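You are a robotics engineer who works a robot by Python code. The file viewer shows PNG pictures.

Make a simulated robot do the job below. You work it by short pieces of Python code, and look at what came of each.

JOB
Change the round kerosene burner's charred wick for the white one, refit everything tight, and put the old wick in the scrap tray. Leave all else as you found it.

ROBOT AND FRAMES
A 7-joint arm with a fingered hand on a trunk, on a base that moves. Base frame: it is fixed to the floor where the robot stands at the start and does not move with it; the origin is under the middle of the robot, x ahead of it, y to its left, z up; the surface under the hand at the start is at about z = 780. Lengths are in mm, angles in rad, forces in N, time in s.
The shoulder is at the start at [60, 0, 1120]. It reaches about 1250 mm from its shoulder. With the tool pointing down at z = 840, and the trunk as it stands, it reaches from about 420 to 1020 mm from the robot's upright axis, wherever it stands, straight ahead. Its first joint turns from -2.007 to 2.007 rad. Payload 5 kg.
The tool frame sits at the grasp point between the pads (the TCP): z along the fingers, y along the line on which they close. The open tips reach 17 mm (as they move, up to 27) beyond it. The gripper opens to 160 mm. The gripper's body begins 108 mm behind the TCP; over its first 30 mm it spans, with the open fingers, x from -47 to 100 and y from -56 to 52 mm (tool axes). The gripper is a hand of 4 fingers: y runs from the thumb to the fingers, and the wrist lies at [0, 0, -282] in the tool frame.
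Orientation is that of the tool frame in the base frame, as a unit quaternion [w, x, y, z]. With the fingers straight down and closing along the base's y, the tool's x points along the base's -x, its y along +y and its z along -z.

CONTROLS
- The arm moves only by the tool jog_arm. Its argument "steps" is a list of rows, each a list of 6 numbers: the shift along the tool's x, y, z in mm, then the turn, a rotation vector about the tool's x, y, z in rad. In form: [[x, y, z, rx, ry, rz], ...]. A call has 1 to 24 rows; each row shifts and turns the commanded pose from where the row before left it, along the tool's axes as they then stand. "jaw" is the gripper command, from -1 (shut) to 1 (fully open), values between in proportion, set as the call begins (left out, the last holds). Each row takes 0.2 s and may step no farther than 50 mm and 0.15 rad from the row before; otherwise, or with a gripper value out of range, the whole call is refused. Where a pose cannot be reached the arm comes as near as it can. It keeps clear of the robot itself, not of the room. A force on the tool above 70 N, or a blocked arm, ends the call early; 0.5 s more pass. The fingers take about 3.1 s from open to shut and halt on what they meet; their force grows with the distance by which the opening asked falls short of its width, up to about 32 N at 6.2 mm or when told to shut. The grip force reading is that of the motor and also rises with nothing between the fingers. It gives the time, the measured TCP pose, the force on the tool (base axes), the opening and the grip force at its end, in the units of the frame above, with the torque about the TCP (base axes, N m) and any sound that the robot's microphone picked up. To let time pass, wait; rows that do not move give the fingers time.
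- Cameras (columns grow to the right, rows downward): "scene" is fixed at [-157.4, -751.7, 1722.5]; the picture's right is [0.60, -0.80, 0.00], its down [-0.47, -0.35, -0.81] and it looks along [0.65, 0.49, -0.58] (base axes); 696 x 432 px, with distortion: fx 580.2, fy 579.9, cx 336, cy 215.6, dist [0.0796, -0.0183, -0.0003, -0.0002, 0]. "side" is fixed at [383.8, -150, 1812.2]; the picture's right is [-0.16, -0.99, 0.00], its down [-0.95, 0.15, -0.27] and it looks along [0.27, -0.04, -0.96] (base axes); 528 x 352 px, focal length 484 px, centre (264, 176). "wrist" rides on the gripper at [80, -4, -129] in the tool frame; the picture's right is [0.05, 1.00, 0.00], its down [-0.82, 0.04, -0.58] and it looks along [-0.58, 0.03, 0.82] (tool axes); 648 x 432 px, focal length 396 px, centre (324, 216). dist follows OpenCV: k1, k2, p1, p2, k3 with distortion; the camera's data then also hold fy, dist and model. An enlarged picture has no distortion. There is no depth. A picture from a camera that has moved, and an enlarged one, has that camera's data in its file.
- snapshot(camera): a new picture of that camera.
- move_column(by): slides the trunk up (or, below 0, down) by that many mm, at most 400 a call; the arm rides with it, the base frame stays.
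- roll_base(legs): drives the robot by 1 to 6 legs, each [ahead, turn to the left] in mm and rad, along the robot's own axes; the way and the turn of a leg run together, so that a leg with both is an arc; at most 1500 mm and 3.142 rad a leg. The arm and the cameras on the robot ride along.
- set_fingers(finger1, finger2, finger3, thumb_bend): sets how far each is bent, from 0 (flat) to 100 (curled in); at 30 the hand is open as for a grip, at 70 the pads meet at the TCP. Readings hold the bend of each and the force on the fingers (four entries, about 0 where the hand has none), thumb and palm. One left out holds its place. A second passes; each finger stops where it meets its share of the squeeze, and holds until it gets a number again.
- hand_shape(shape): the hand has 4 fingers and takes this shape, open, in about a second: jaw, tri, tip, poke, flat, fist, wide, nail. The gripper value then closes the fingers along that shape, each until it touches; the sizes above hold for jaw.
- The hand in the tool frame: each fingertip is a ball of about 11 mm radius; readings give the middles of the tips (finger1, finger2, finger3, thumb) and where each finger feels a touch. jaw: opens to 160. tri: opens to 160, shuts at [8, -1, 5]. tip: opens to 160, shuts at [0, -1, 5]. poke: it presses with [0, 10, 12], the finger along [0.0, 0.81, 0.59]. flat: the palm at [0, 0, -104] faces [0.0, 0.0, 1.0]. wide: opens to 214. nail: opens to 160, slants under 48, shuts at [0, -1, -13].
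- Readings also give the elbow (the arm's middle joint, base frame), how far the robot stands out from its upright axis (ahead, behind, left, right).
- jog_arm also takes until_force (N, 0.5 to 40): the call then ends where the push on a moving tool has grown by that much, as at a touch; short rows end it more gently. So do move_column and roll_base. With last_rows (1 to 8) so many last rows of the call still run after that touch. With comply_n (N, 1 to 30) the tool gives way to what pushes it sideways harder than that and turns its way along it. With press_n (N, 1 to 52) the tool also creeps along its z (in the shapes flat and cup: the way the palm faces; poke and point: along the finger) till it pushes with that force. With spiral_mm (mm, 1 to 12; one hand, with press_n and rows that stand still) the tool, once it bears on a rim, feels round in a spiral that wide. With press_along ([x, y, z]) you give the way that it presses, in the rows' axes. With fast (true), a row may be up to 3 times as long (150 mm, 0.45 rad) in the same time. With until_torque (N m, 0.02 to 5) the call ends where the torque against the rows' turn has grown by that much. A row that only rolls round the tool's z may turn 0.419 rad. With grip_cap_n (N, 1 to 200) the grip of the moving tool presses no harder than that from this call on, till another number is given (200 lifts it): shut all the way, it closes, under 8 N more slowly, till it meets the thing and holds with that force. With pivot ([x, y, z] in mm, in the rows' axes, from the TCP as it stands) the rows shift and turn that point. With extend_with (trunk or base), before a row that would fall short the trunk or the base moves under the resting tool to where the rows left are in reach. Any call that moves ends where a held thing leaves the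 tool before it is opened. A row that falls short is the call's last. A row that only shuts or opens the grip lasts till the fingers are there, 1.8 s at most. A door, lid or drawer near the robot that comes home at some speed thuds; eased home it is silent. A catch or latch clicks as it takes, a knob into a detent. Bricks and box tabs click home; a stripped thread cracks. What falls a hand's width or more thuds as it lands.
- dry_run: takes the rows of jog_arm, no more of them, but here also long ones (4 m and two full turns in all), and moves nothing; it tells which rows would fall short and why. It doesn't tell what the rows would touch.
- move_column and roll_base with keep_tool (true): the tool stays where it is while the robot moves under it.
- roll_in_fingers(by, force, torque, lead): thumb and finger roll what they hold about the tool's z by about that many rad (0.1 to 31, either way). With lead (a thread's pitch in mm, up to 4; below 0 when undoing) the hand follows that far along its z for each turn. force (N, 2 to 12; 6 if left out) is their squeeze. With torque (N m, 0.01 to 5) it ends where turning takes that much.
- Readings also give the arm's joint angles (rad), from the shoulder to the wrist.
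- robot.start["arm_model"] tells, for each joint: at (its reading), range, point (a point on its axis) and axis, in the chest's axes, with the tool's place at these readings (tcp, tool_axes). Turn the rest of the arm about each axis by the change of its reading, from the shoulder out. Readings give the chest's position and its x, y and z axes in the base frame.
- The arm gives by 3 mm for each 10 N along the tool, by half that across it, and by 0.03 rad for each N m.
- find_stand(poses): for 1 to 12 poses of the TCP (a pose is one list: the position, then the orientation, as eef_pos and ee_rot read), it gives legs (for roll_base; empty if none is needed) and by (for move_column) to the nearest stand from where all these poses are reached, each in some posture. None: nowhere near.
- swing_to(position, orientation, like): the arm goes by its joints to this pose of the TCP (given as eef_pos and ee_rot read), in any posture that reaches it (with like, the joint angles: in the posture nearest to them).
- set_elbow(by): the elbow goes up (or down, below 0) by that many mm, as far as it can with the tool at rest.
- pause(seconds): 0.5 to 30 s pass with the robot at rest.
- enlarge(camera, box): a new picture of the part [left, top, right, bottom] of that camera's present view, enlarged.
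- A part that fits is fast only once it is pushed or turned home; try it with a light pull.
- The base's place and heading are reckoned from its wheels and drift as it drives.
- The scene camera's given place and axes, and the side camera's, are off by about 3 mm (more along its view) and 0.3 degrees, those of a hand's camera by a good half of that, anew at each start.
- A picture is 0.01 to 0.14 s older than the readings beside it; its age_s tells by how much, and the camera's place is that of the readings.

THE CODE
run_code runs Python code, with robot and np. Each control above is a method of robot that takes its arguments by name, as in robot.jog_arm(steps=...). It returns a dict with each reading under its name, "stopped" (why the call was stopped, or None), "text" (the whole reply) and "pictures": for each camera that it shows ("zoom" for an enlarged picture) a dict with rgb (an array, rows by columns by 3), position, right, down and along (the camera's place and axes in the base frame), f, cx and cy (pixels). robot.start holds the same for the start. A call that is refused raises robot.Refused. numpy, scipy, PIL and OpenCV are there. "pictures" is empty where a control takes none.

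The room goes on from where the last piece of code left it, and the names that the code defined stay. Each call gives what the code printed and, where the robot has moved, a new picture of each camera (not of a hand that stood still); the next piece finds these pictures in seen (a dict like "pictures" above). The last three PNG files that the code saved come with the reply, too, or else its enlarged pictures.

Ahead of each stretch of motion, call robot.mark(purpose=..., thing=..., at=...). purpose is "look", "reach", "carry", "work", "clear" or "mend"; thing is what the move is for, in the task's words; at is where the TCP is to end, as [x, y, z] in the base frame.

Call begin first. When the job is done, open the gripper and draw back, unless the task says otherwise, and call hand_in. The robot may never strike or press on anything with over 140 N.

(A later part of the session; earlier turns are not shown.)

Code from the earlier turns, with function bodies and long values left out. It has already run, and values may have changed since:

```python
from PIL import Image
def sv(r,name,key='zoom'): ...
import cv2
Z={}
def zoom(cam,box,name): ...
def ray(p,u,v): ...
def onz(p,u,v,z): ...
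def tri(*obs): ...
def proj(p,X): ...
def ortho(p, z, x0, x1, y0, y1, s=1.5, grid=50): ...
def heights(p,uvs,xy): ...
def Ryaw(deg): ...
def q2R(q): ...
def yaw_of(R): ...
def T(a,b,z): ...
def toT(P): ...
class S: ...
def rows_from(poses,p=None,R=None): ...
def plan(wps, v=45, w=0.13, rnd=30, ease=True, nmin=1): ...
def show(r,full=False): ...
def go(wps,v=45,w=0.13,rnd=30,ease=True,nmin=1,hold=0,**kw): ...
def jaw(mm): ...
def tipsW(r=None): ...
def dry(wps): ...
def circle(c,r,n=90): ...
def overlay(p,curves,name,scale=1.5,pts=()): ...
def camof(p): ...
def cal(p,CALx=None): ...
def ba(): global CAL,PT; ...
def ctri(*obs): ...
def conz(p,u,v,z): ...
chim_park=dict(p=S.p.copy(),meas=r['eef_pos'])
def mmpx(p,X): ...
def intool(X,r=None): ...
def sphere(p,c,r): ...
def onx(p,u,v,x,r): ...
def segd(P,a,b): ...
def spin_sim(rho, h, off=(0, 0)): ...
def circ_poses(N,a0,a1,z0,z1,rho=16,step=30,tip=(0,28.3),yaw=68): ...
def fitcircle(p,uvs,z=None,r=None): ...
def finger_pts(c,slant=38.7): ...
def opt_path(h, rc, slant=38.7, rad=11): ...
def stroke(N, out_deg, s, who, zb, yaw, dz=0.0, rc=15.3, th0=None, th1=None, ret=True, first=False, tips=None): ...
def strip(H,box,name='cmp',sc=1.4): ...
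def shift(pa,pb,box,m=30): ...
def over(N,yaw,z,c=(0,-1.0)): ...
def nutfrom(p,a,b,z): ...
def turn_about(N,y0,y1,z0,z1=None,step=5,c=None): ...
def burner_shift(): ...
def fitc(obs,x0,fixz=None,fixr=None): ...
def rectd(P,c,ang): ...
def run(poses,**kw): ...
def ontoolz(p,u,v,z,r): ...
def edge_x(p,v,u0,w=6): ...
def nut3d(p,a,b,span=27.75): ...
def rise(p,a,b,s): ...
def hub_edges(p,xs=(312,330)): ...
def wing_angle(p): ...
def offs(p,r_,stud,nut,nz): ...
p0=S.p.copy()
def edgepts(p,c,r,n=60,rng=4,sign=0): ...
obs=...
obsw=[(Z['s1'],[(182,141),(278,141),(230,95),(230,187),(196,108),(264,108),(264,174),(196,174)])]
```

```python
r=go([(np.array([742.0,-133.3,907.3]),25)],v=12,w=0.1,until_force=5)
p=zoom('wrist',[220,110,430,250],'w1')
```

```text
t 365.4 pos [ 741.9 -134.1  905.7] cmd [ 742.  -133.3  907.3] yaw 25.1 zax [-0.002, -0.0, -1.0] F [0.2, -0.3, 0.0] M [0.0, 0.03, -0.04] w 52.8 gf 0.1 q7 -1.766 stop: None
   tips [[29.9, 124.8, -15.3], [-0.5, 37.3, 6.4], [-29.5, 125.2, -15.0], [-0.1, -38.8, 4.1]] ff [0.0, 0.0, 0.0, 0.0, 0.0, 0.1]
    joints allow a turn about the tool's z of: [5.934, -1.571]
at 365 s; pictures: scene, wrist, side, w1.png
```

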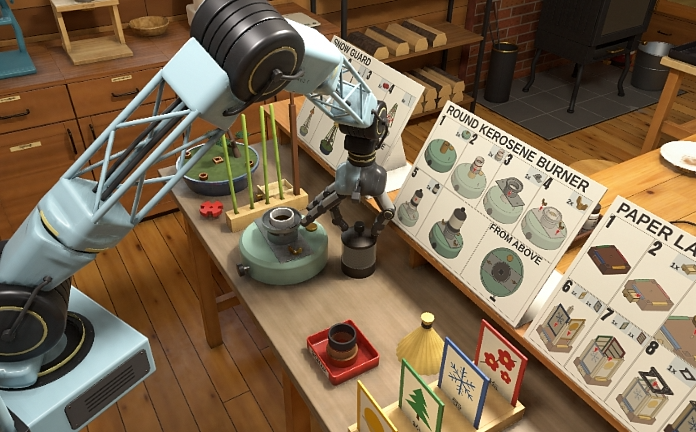

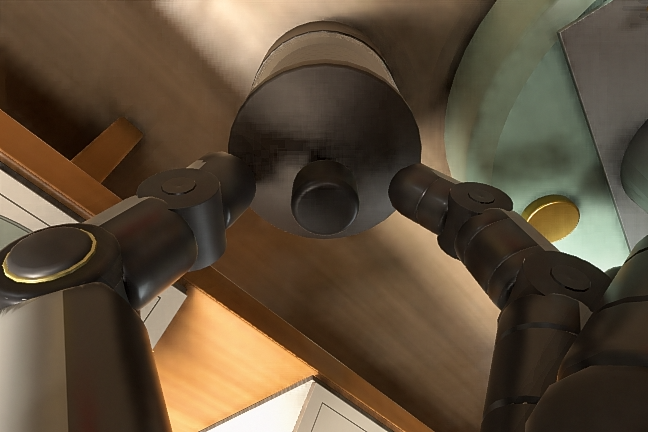

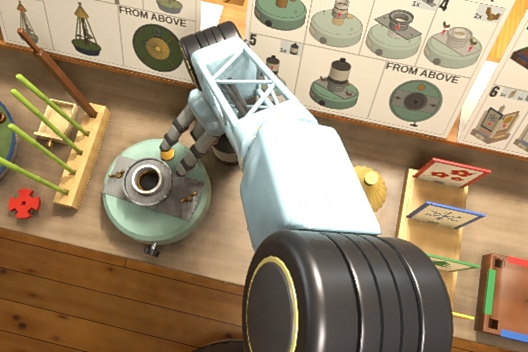

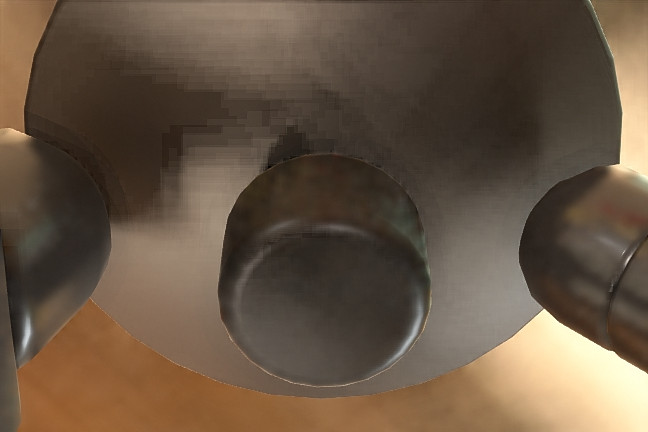

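```python
for z in (908,910,912,915):
    a,b=conz(Z['w1'],218,300,z),conz(Z['w1'],431,300,z); print(z,(a+b)/2,np.linalg.norm(a-b),intool((a+b)/2))
# knob base circle: top edge at (328,153)
for z in (888,890,892,894):
    print(z,intool(conz(Z['w1'],328,153,z)))
for l in S.log[:14]:
    print(l['time'],l['eef_pos'],'yaw %.1f'%yaw_of(q2R(l['ee_rot'])),l['wrist_force'],l['grip_width'],l['finger forces'],l['fingertips'][1],l['fingertips'][3],l['stopped'])
```

```text
908 [ 744.4  -134.67  908.  ] 26.625706352859634 [-2.02 -1.58 -2.3 ]
910 [ 743.22 -135.31  910.  ] 26.206344406409322 [-0.67 -1.65 -4.3 ]
912 [ 742.03 -135.94  912.  ] 25.786982459958956 [ 0.67 -1.72 -6.3 ]
915 [ 740.26 -136.9   915.  ] 25.157939540283483 [ 2.69 -1.83 -9.3 ]
888 [ 8.17 -1.51 17.72]
890 [ 9.2  -1.58 15.72]
892 [10.22 -1.64 13.72]
894 [11.24 -1.7  11.72]
2.5 [673.3, 38.7, 1070.5] yaw 54.9 [0.6, 0.7, 0.0] 160.0 [0.0, 0.1, 0.1, 0.0, 0.0, 0.0] [-0.3, 90.1, 6.6] [0.5, -92.4, 4.4] None
3.4 [673.4, 39.0, 1070.2] yaw 54.8 [0.3, 0.7, 0.7] 160.0 [0.1, 0.0, 0.0, 0.0, 0.0, 0.0] [-0.3, 90.1, 6.6] [-0.6, -93.4, 3.6] None
5.7 [669.0, 36.2, 1040.1] yaw 54.8 [-1.1, 0.8, 0.4] 57.2 [0.0, 0.1, 0.0, 0.0, 0.1, 0.1] [-0.7, 36.0, 5.4] [0.2, -44.9, 3.8] None
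6.9 [665.9, 35.2, 1028.0] yaw 54.8 [-0.7, -0.3, 0.1] 52.2 [0.0, 0.0, 0.1, 0.1, 0.0, 0.1] [-0.7, 36.0, 5.4] [0.1, -38.7, 3.6] None
9.4 [665.9, 35.3, 1028.1] yaw 54.8 [0.0, -0.3, 0.7] 18.9 [0.0, 0.1, 0.1, 0.1, 0.2, 0.0] [0.4, 21.4, 5.9] [0.3, -27.1, 3.4] None
10.2 [665.9, 35.2, 1027.9] yaw 54.8 [0.3, -1.1, 0.1] 17.4 [0.0, 9.2, 0.0, 0.1, 9.6, 0.0] [0.4, 21.4, 5.9] [1.0, -22.0, 3.0] None
13.7 [666.0, 35.6, 1092.2] yaw 54.8 [-0.2, -0.1, -3.3] 14.9 [0.0, 10.3, 0.1, 0.0, 10.0, 0.0] [0.2, 21.1, 6.7] [-0.2, -21.2, 2.7] None
17.1 [742.1, -132.1, 922.6] yaw 25.1 [-0.8, 0.7, -3.4] 13.7 [0.1, 10.2, 0.0, 0.0, 10.2, 0.1] [-0.3, 20.9, 6.4] [0.0, -22.5, 3.8] None
19.0 [741.7, -133.4, 908.8] yaw 25.1 [-0.3, -0.2, -3.3] 13.8 [0.0, 11.7, 0.0, 0.1, 11.8, 0.0] [-0.2, 20.8, 6.1] [-0.3, -23.5, 3.7] stopped in row 7: the force on the tool changed by as much as was asked; the commanded pose now lies on the row's line, as far along as the tool got
19.8 [741.7, -133.1, 908.6] yaw 25.1 [-0.7, 1.0, -2.1] 13.9 [0.1, 12.0, 0.0, 0.0, 11.5, 0.1] [-0.2, 20.8, 6.1] [-0.3, -23.5, 3.7] None
21.7 [742.0, -133.7, 907.6] yaw 25.1 [-0.4, -0.3, -0.9] 51.7 [0.1, 0.0, 0.0, 0.1, 0.0, 0.1] [0.2, 37.3, 5.5] [0.6, -39.0, 3.8] None
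24.2 [638.4, -39.1, 950.1] yaw 68.1 [-0.7, -0.7, 0.2] 51.6 [0.0, 0.1, 0.0, 0.0, 0.0, 0.0] [0.2, 37.3, 5.5] [0.6, -39.0, 3.8] None
25.1 [638.4, -39.1, 950.3] yaw 68.0 [0.6, 0.2, 0.1] 160.0 [0.0, 0.0, 0.0, 0.0, 0.0, 0.0] [0.0, 89.3, 7.1] [-0.5, -90.5, 6.0] None
28.4 [637.0, -38.4, 889.9] yaw 68.0 [-0.5, -0.7, 0.5] 29.6 [0.1, 0.0, 0.0, 0.0, 0.0, 0.1] [-0.3, 23.1, 6.4] [-0.6, -26.6, 3.1] None
at 365 s; pictures: none, as the robot has not moved
```

```python
pk=S.p+np.array([0.2,-0.4,1.7])
r=run([(pk,Ryaw(25))]*9,jaw=-1,grip_cap_n=16)
```

```text
t 368.3 pos [ 741.7 -134.8  905.6] cmd [ 742.2 -133.7  909. ] yaw 25.1 zax [-0.002, 0.002, -1.0] F [-0.2, -0.2, 0.2] M [0.01, -0.01, -0.01] w 22.1 gf 15.3 q7 -1.768 stop: None
   tips [[30.5, 97.2, 4.6], [-0.2, 23.4, 6.7], [-29.7, 96.8, 4.0], [-0.1, -21.2, 4.2]] ff [0.0, 13.3, 0.0, 0.0, 13.3, 0.0]
    mean force: [-0.09, -0.04, -0.1] | touch: [-, [-0.3, 14.9, 5.4], -, [0.1, -10.9, 4.6]] | joints allow a turn about the tool's z of: [5.934, -1.571]
at 368 s; pictures: scene, wrist, side
```

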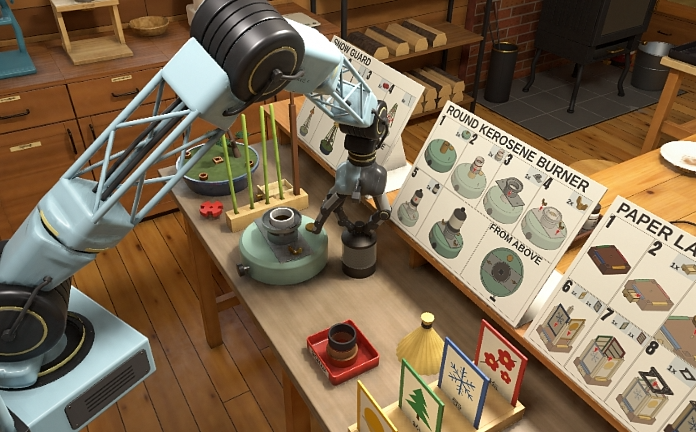

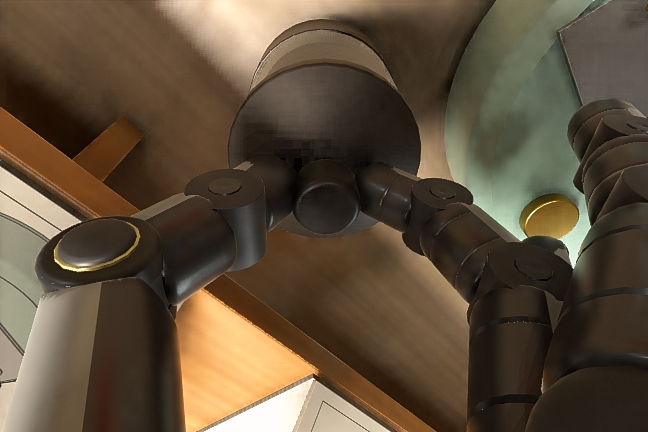

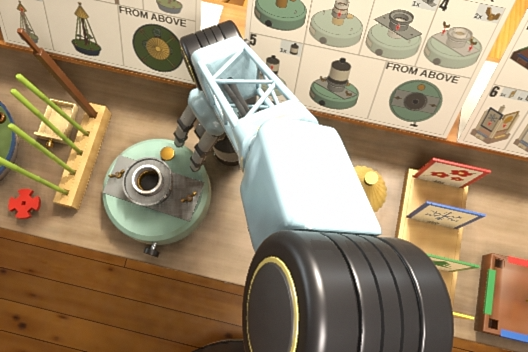

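```python
robot.mark(purpose='carry',thing='chimney onto the burner collar',at=[658,35,1026])
p0=S.p.copy()
r=run([(p0+[0,0,dz],Ryaw(25)) for dz in (3,8,16,28)])
if r['stopped'] is None and r['wrist_force'][2]<-2:
    r=go([(np.array([741,-131,1050.]),28),(np.array([700,-50,1092.]),44),(np.array([658.3,35.2,1085.]),55),(np.array([658.3,35.2,1056.]),55)],v=26,w=0.08,rnd=40)
p=zoom('wrist',[190,0,460,180],'w1')
p=zoom('scene',[235,150,335,260],'s2')
p=zoom('side',[90,125,225,235],'s1')
```

```text
t 369.6 pos [ 740.2 -135.6  935.9] cmd [ 742.2 -133.7  937. ] yaw 25.1 zax [-0.002, -0.0, -1.0] F [-0.5, -0.3, -4.3] M [0.03, -0.01, -0.02] w 22.2 gf 16.1 q7 -1.787 stop: None
   tips [[30.5, 94.8, 5.3], [-0.2, 23.4, 6.7], [-30.1, 94.8, 5.6], [-0.1, -21.2, 4.2]] ff [0.0, 13.3, 0.1, 0.0, 13.4, 0.1]
    touch: [-, [0.2, 14.2, 6.2], -, [0.3, -10.9, 2.9]] | joints allow a turn about the tool's z of: [5.934, -1.571]
t 373.3 pos [ 657.8   32.9 1055.2] cmd [ 658.3   35.2 1056. ] yaw 55.0 zax [0.003, 0.004, -1.0] F [-0.2, 0.2, -3.5] M [-0.02, -0.01, 0.01] w 22.2 gf 16.8 q7 -2.061 stop: None
   tips [[30.5, 94.8, 5.3], [-0.2, 23.4, 6.7], [-30.1, 94.8, 5.6], [-0.1, -21.2, 4.2]] ff [0.0, 13.5, 0.1, 0.0, 13.5, 0.0]
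    touch: [-, [-0.7, 13.3, 5.8], -, [-0.1, -11.1, 4.2]] | joints allow a turn about the tool's z of: [5.585, -1.396]
at 373 s; pictures: scene, wrist, side, w1.png, s2.png, s1.png
```

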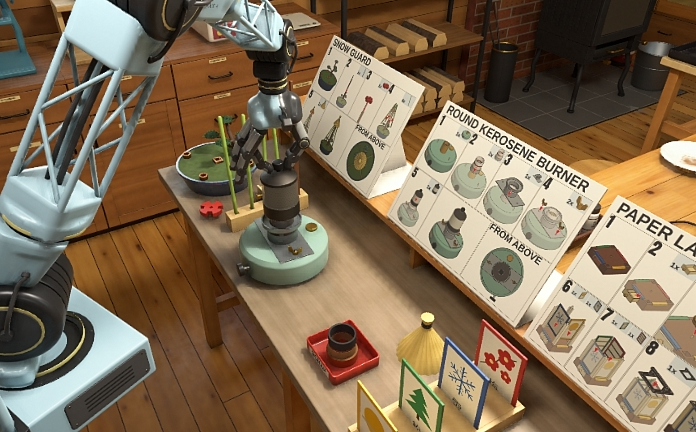

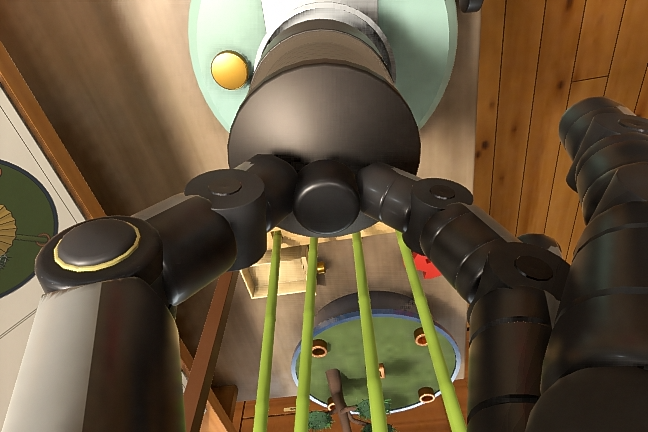

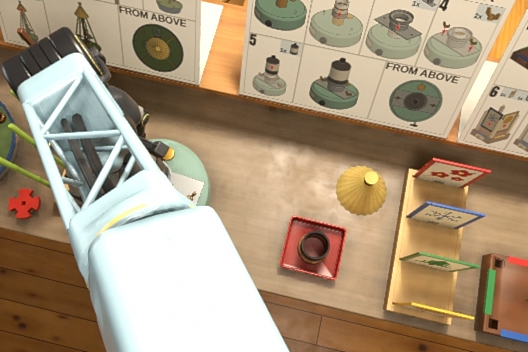

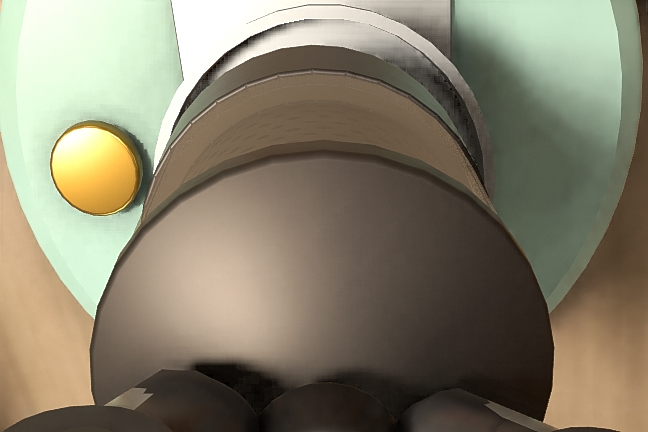

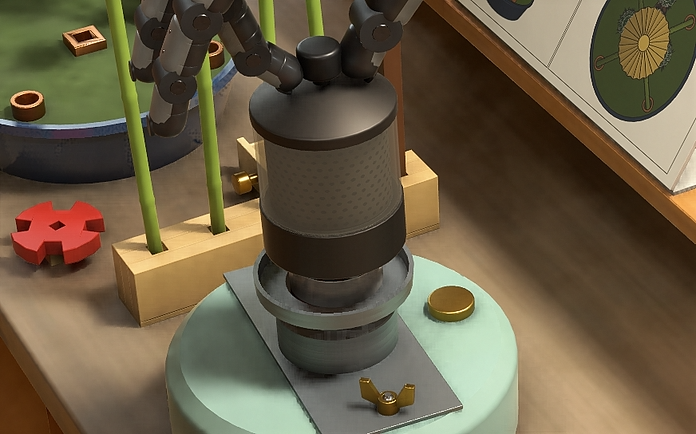

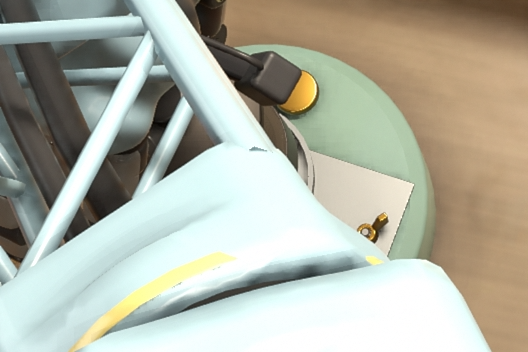

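```python
p=zoom('wrist',[244,0,408,100],'w2')
```

```text
at 373 s; pictures: w2.png
```

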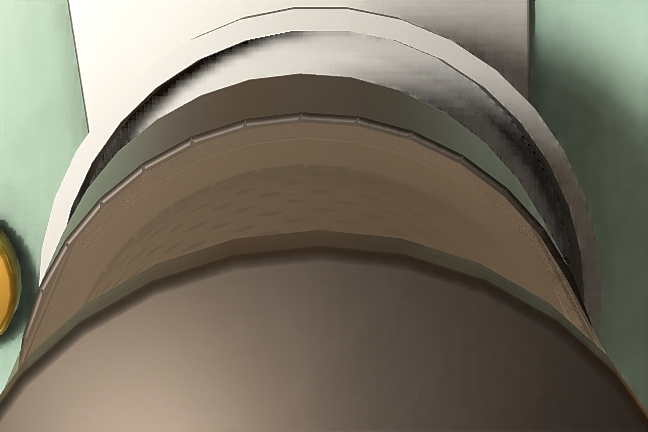

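```python
W=Z['w2']
rim_out=[(325,8),(270,12),(380,15),(215,28),(435,33),(490,66),(540,116),(575,172),(598,240),(78,150),(52,215),(39,280)]
rim_in=[(325,31),(275,35),(375,35),(228,50),(425,52),(182,72),(478,85),(130,118),(525,130),(95,162),(560,185),(68,225),(580,240)]
foot=[(302,74),(350,77),(252,82),(400,89),(203,98),(448,110),(160,122),(495,143),(120,155)]
a=fitc([(W,rim_out)],[658,35,905.5,49],fixz=905.5)
b=fitc([(W,rim_in)],[658,35,905.5,45],fixz=905.5)
c=fitc([(W,foot)],[658,35,929,43],fixz=928.9)
for rr in (42,43,44): fitc([(W,foot)],[658,35,929,43],fixz=928.9,fixr=rr)
W2=Z['s2']
for nm,pts,z in (('rim',[(252,274),(413,274)],905.5),('foot',[(263,238),(405,238)],928.9)):
    A,B=conz(W2,*pts[0],z),conz(W2,*pts[1],z); print(nm,(A+B)/2,np.linalg.norm(A-B))
```

```text
[658.8   35.84 905.5   49.19] res [ 0.   0.1 -0.1  0.2 -0.1 -0.1 -0.1 -0.   0.2 -0.  -0.2  0.1]
[658.8   36.15 905.5   46.18] res [ 0.1  0.1  0.3 -0.1  0.1  0.  -0.2 -0.2 -0.2  0.1 -0.1  0.1  0.2]
[660.46  36.15 929.    44.55] res [ 0.1 -0.  -0.  -0.1 -0.  -0.  -0.   0.   0. ]
[659.04  33.74 929.    43.  ] res [-0.1 -0.2 -0.3 -0.2 -0.1  0.1  0.1  0.5  0.4]
[659.6   34.69 929.    43.  ] res [-0.  -0.1 -0.2 -0.1 -0.   0.   0.1  0.3  0.3]
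[660.15  35.63 929.    43.  ] res [ 0.1 -0.  -0.1 -0.1 -0.  -0.   0.   0.1  0.1]
rim [653.66  33.14 905.5 ] 97.42623385641092
foot [658.48  34.37 928.9 ] 85.31289071985974
at 373 s; pictures: none, as the robot has not moved
```

```python
q=np.array([657.2,35.3])
poses=[(np.r_[q,z],Ryaw(55)) for z in (1052,1047,1042,1038,1035,1033,1031,1029.5,1028,1026.5,1025,1023.5,1022.5)]
r=run(poses,until_force=3.5)
p=zoom('wrist',[244,0,408,100],'w2')
p=zoom('scene',[235,150,335,260],'s2')
```

```text
t 376.5 pos [ 657.6   33.2 1024.1] cmd [ 657.2   35.3 1024.1] yaw 55.0 zax [-0.0, 0.004, -1.0] F [0.7, -0.5, -1.3] M [0.03, 0.04, -0.02] w 22.3 gf 15.7 q7 -2.035 stop: stopped in row 13: the force on the tool changed by as much as was asked; the commanded pose now lies on the row's line, as far along as the tool got
   tips [[30.5, 94.8, 5.3], [-0.1, 20.8, 6.2], [-30.1, 94.8, 5.6], [-0.1, -21.2, 4.2]] ff [0.0, 14.3, 0.0, 0.0, 14.6, 0.0]
    touch: [-, [-0.2, 14.6, 5.2], -, [-0.7, -10.9, 4.4]] | joints allow a turn about the tool's z of: [6.283, -1.396] | stopped in row 13: the force on the tool changed by as much as was asked; the commanded pose now lies on the row's line, as far along as the tool got
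at 376 s; pictures: scene, wrist, side, w2.png, s2.png
```

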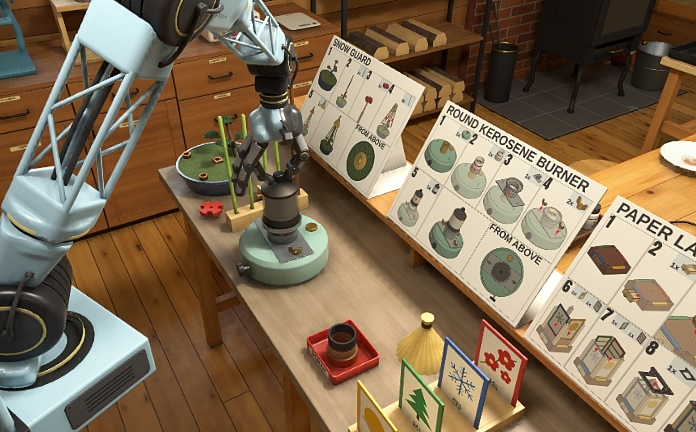

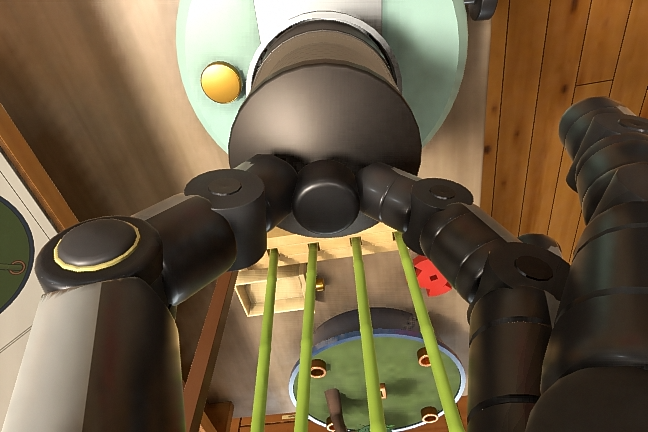

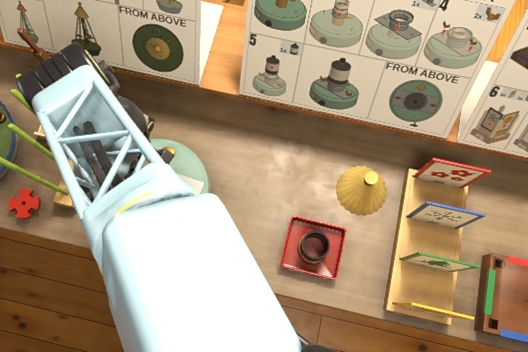

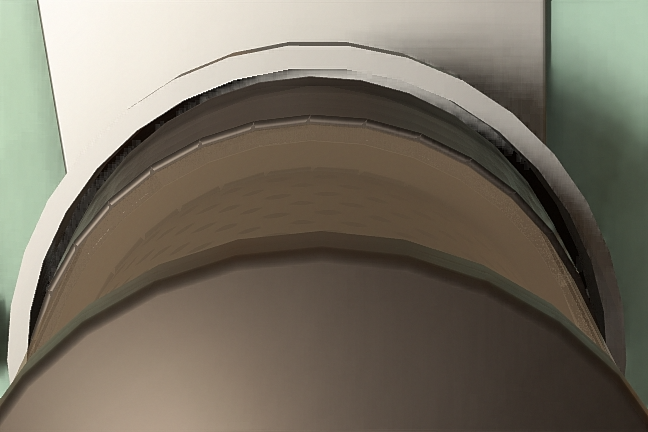

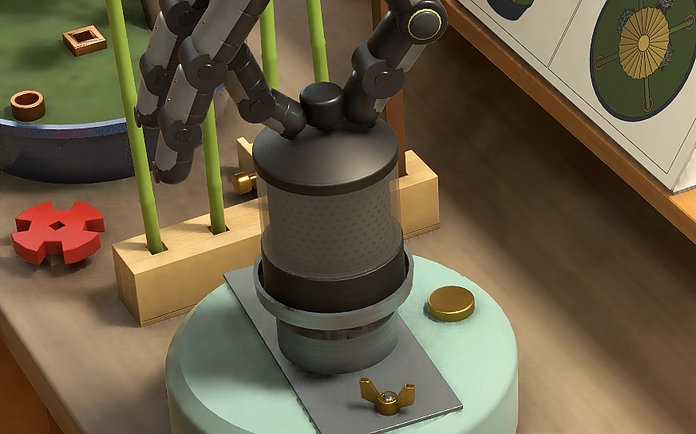

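```python
p=zoom('side',[235,0,475,145],'s1')
p=zoom('scene',[375,90,615,330],'s3')
```

```text
at 376 s; pictures: s1.png, s3.png
```

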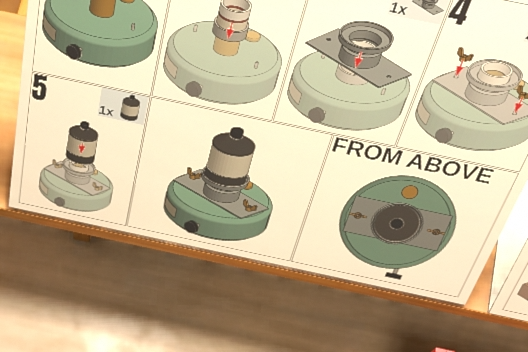

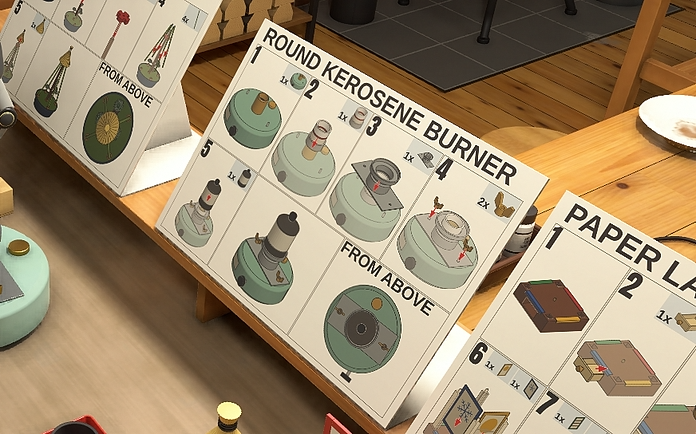

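```python
robot.mark(purpose='work',thing='chimney: press it home in the collar',at=[657.2,35.3,1022])
p0=S.p.copy()
r=run([(p0+[0,0,-dz],Ryaw(55)) for dz in (0.8,1.6,2.4,3.2,4.0,4.0,4.0)],until_force=8)
```

```text
t 378.3 pos [ 657.6   33.3 1024. ] cmd [ 657.2   35.3 1024. ] yaw 55.0 zax [-0.0, 0.004, -1.0] F [0.3, -0.5, -1.3] M [0.04, -0.02, 0.0] w 22.4 gf 16.5 q7 -2.035 stop: stopped in row 7: the force on the tool changed by as much as was asked; the commanded pose now lies on the row's line, as far along as the tool got
   tips [[30.5, 94.8, 5.3], [0.4, 21.3, 5.2], [-30.1, 94.8, 5.6], [-0.1, -21.2, 4.2]] ff [0.0, 14.7, 0.1, 0.0, 15.1, 0.1]
    mean force: [1.09, -2.45, 6.04] | touch: [-, [-0.2, 14.1, 5.0], -, [0.1, -10.7, 4.5]] | joints allow a turn about the tool's z of: [6.283, -1.396] | stopped in row 7: the force on the tool changed by as much as was asked; the commanded pose now lies on the row's line, as far along as the tool got
at 378 s; pictures: scene, wrist, side
```

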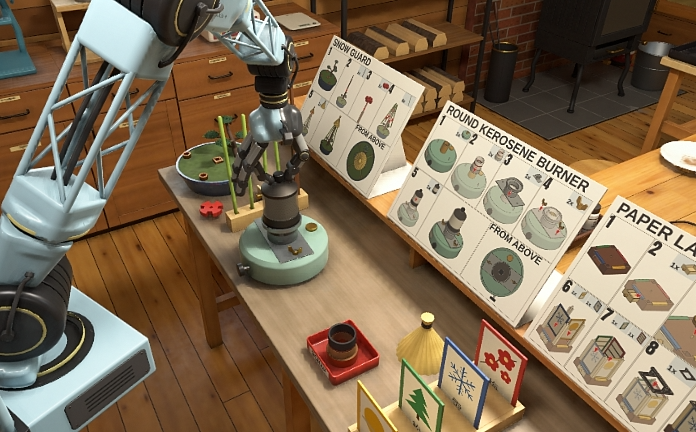

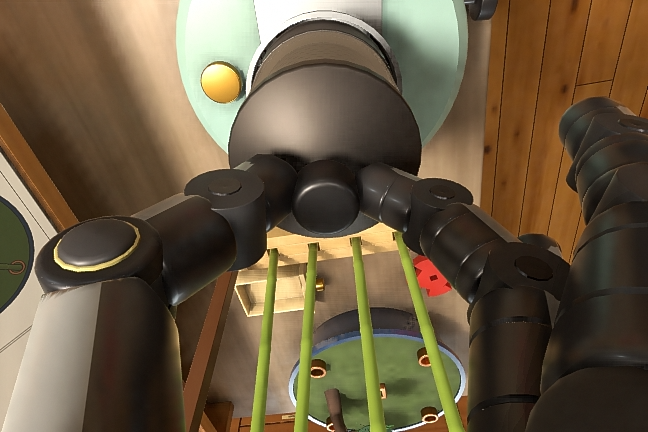

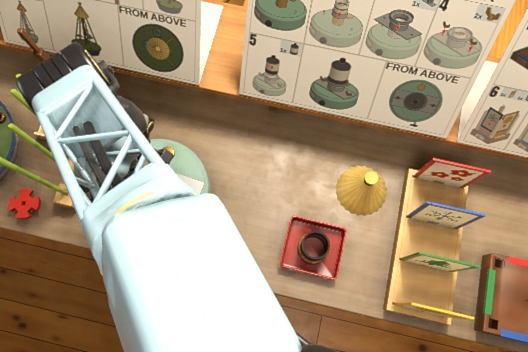

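```python
print(robot.start['eef_pos'],yaw_of(q2R(robot.start['ee_rot'])))
robot.mark(purpose='clear',thing='chimney',at=[600,-150,1130])
p0=S.p.copy()
r=run([(p0,Ryaw(55))]*4+[(p0+[0,0,3],Ryaw(55)),(p0+[0,0,10],Ryaw(55))],jaw=jaw(60))
r=go([(np.array([656,33,1110.]),55),(np.array([600,-150,1130.]),45)],v=34,w=0.08,rnd=35,jaw=1.0)
p=zoom('scene',[225,165,345,290],'s2')
p=zoom('side',[90,135,225,255],'s1')
p=zoom('scene',[295,305,395,390],'s3')
```

```text
[630.6, 99.7, 1093.3] 0.0
t 381.1 pos [ 657.8   31.9 1033.4] cmd [ 657.2   35.3 1034. ] yaw 55.0 zax [0.003, 0.004, -1.0] F [0.5, 0.5, 0.6] M [0.04, 0.01, 0.0] w 59.4 gf 0.1 q7 -2.044 stop: None
   tips [[30.0, 122.1, -13.1], [0.0, 40.1, 5.4], [-29.8, 123.9, -13.7], [-0.9, -42.0, 3.4]] ff [0.0, 0.0, 0.1, 0.1, 0.0, 0.0]
    joints allow a turn about the tool's z of: [6.283, -1.396]
t 383.6 pos [ 600.8 -153.4 1127.7] cmd [ 600. -150. 1130.] yaw 45.3 zax [0.003, 0.003, -1.0] F [-0.3, 0.5, -0.2] M [0.0, -0.03, 0.01] w 160.1 gf 0.1 q7 -2.365 stop: None
   tips [[30.0, 122.1, -13.1], [0.5, 91.8, 6.3], [-29.8, 123.9, -13.7], [-0.7, -91.5, 4.0]] ff [0.1, 0.1, 0.1, 0.0, 0.0, 0.1]
    joints allow a turn about the tool's z of: [5.585, -1.396]
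at 384 s; pictures: scene, wrist, side, s2.png, s1.png, s3.png
```

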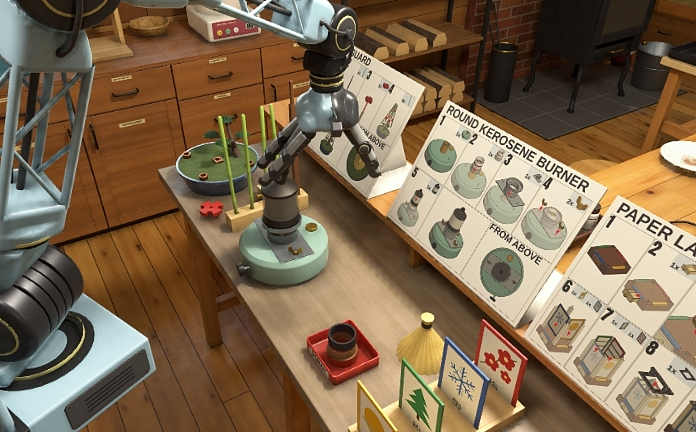

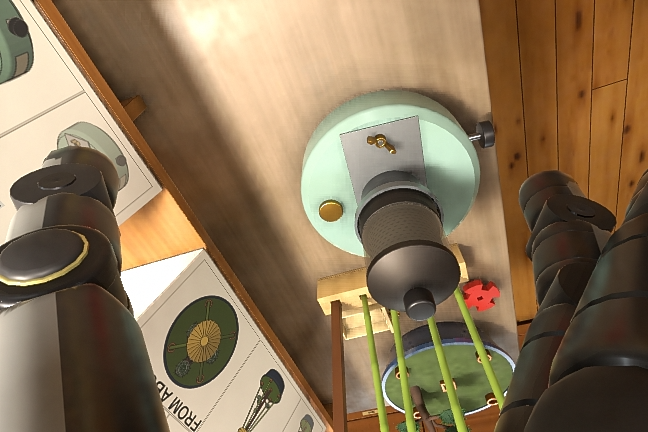

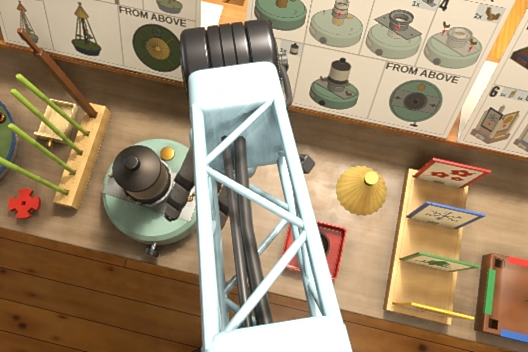

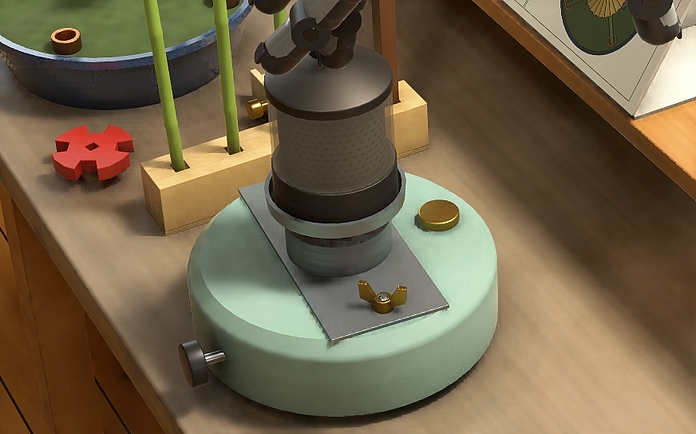

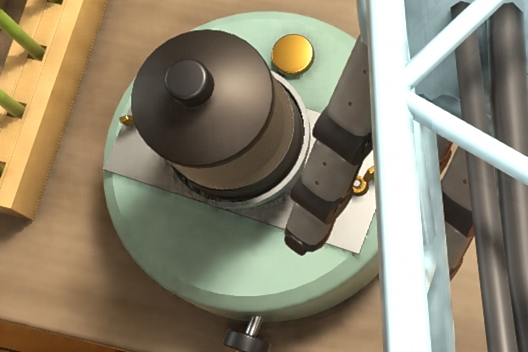

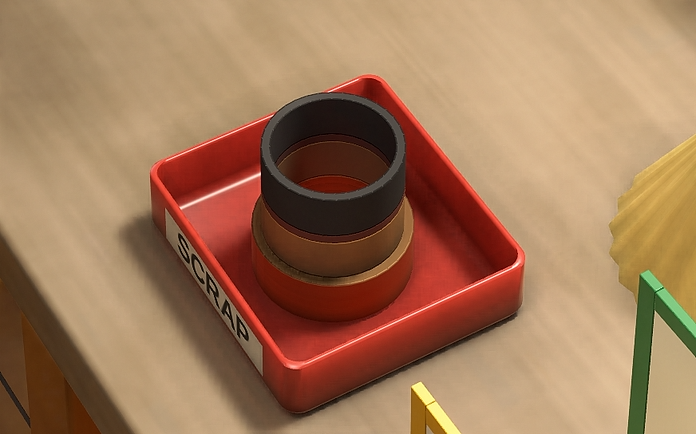

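```python
s0=robot.start['pictures']; n={c:robot.snapshot(camera=c)['pictures'][c] for c in ('scene','side')}
a=s0['scene']['rgb'][80:432,150:560]; b=n['scene']['rgb'][80:432,150:560]
Image.fromarray(cv2.resize(np.hstack([a,b]),None,fx=1.7,fy=1.7,interpolation=cv2.INTER_CUBIC)).save('cmp1.png')
a=s0['side']['rgb']; b=n['side']['rgb']
Image.fromarray(cv2.resize(np.hstack([a,b]),None,fx=1.3,fy=1.3,interpolation=cv2.INTER_CUBIC)).save('cmp2.png')
p=zoom('wrist',[270,75,520,335],'w1')
```

```text
at 384 s; pictures: cmp1.png, cmp2.png, w1.png
```

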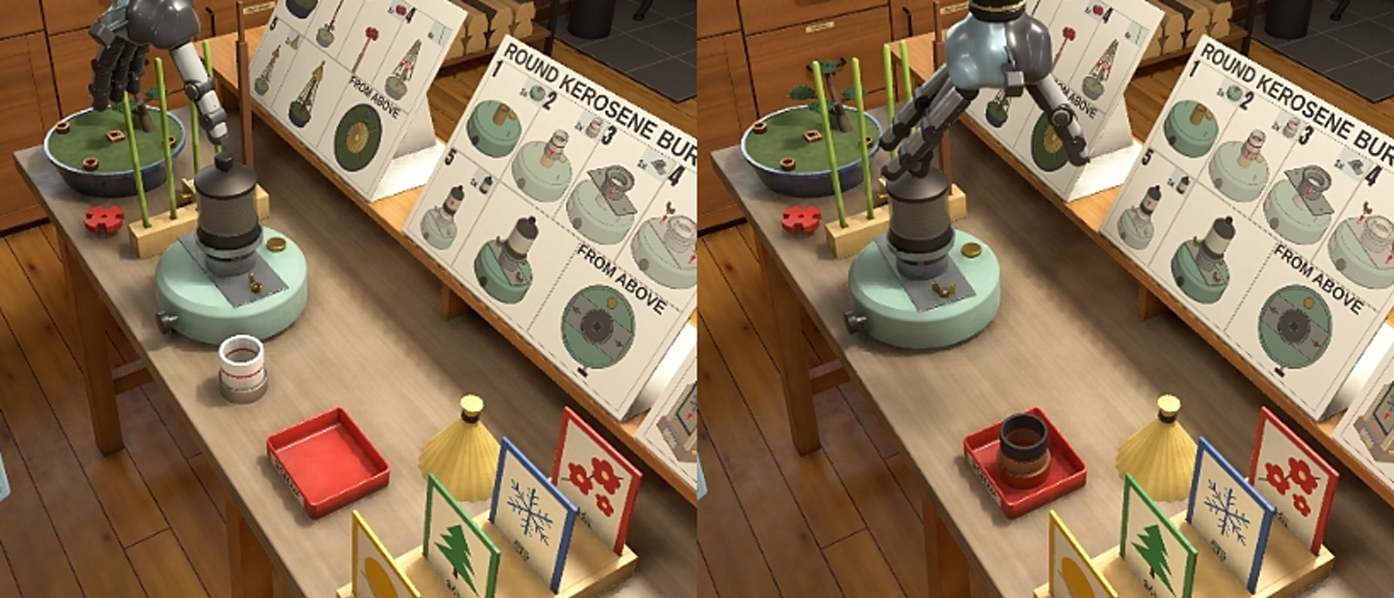

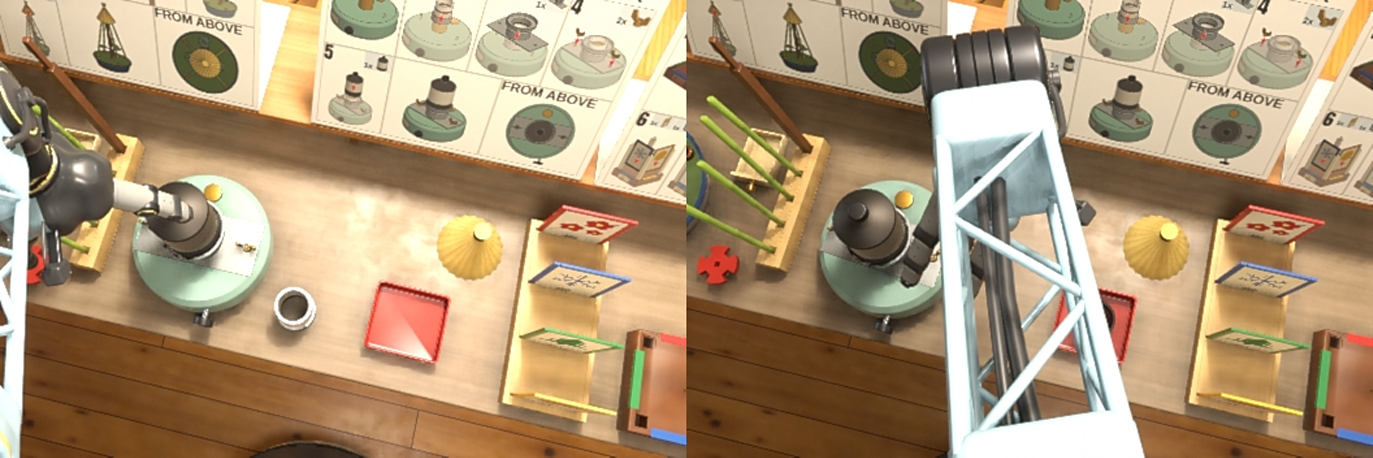

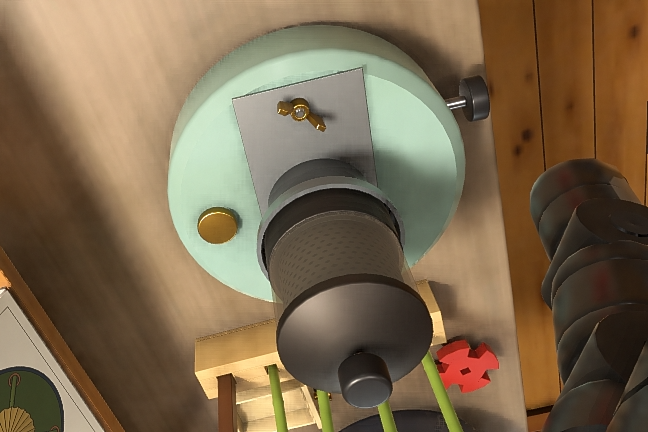

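Request:
hand_in()

```text
Handed in.
```

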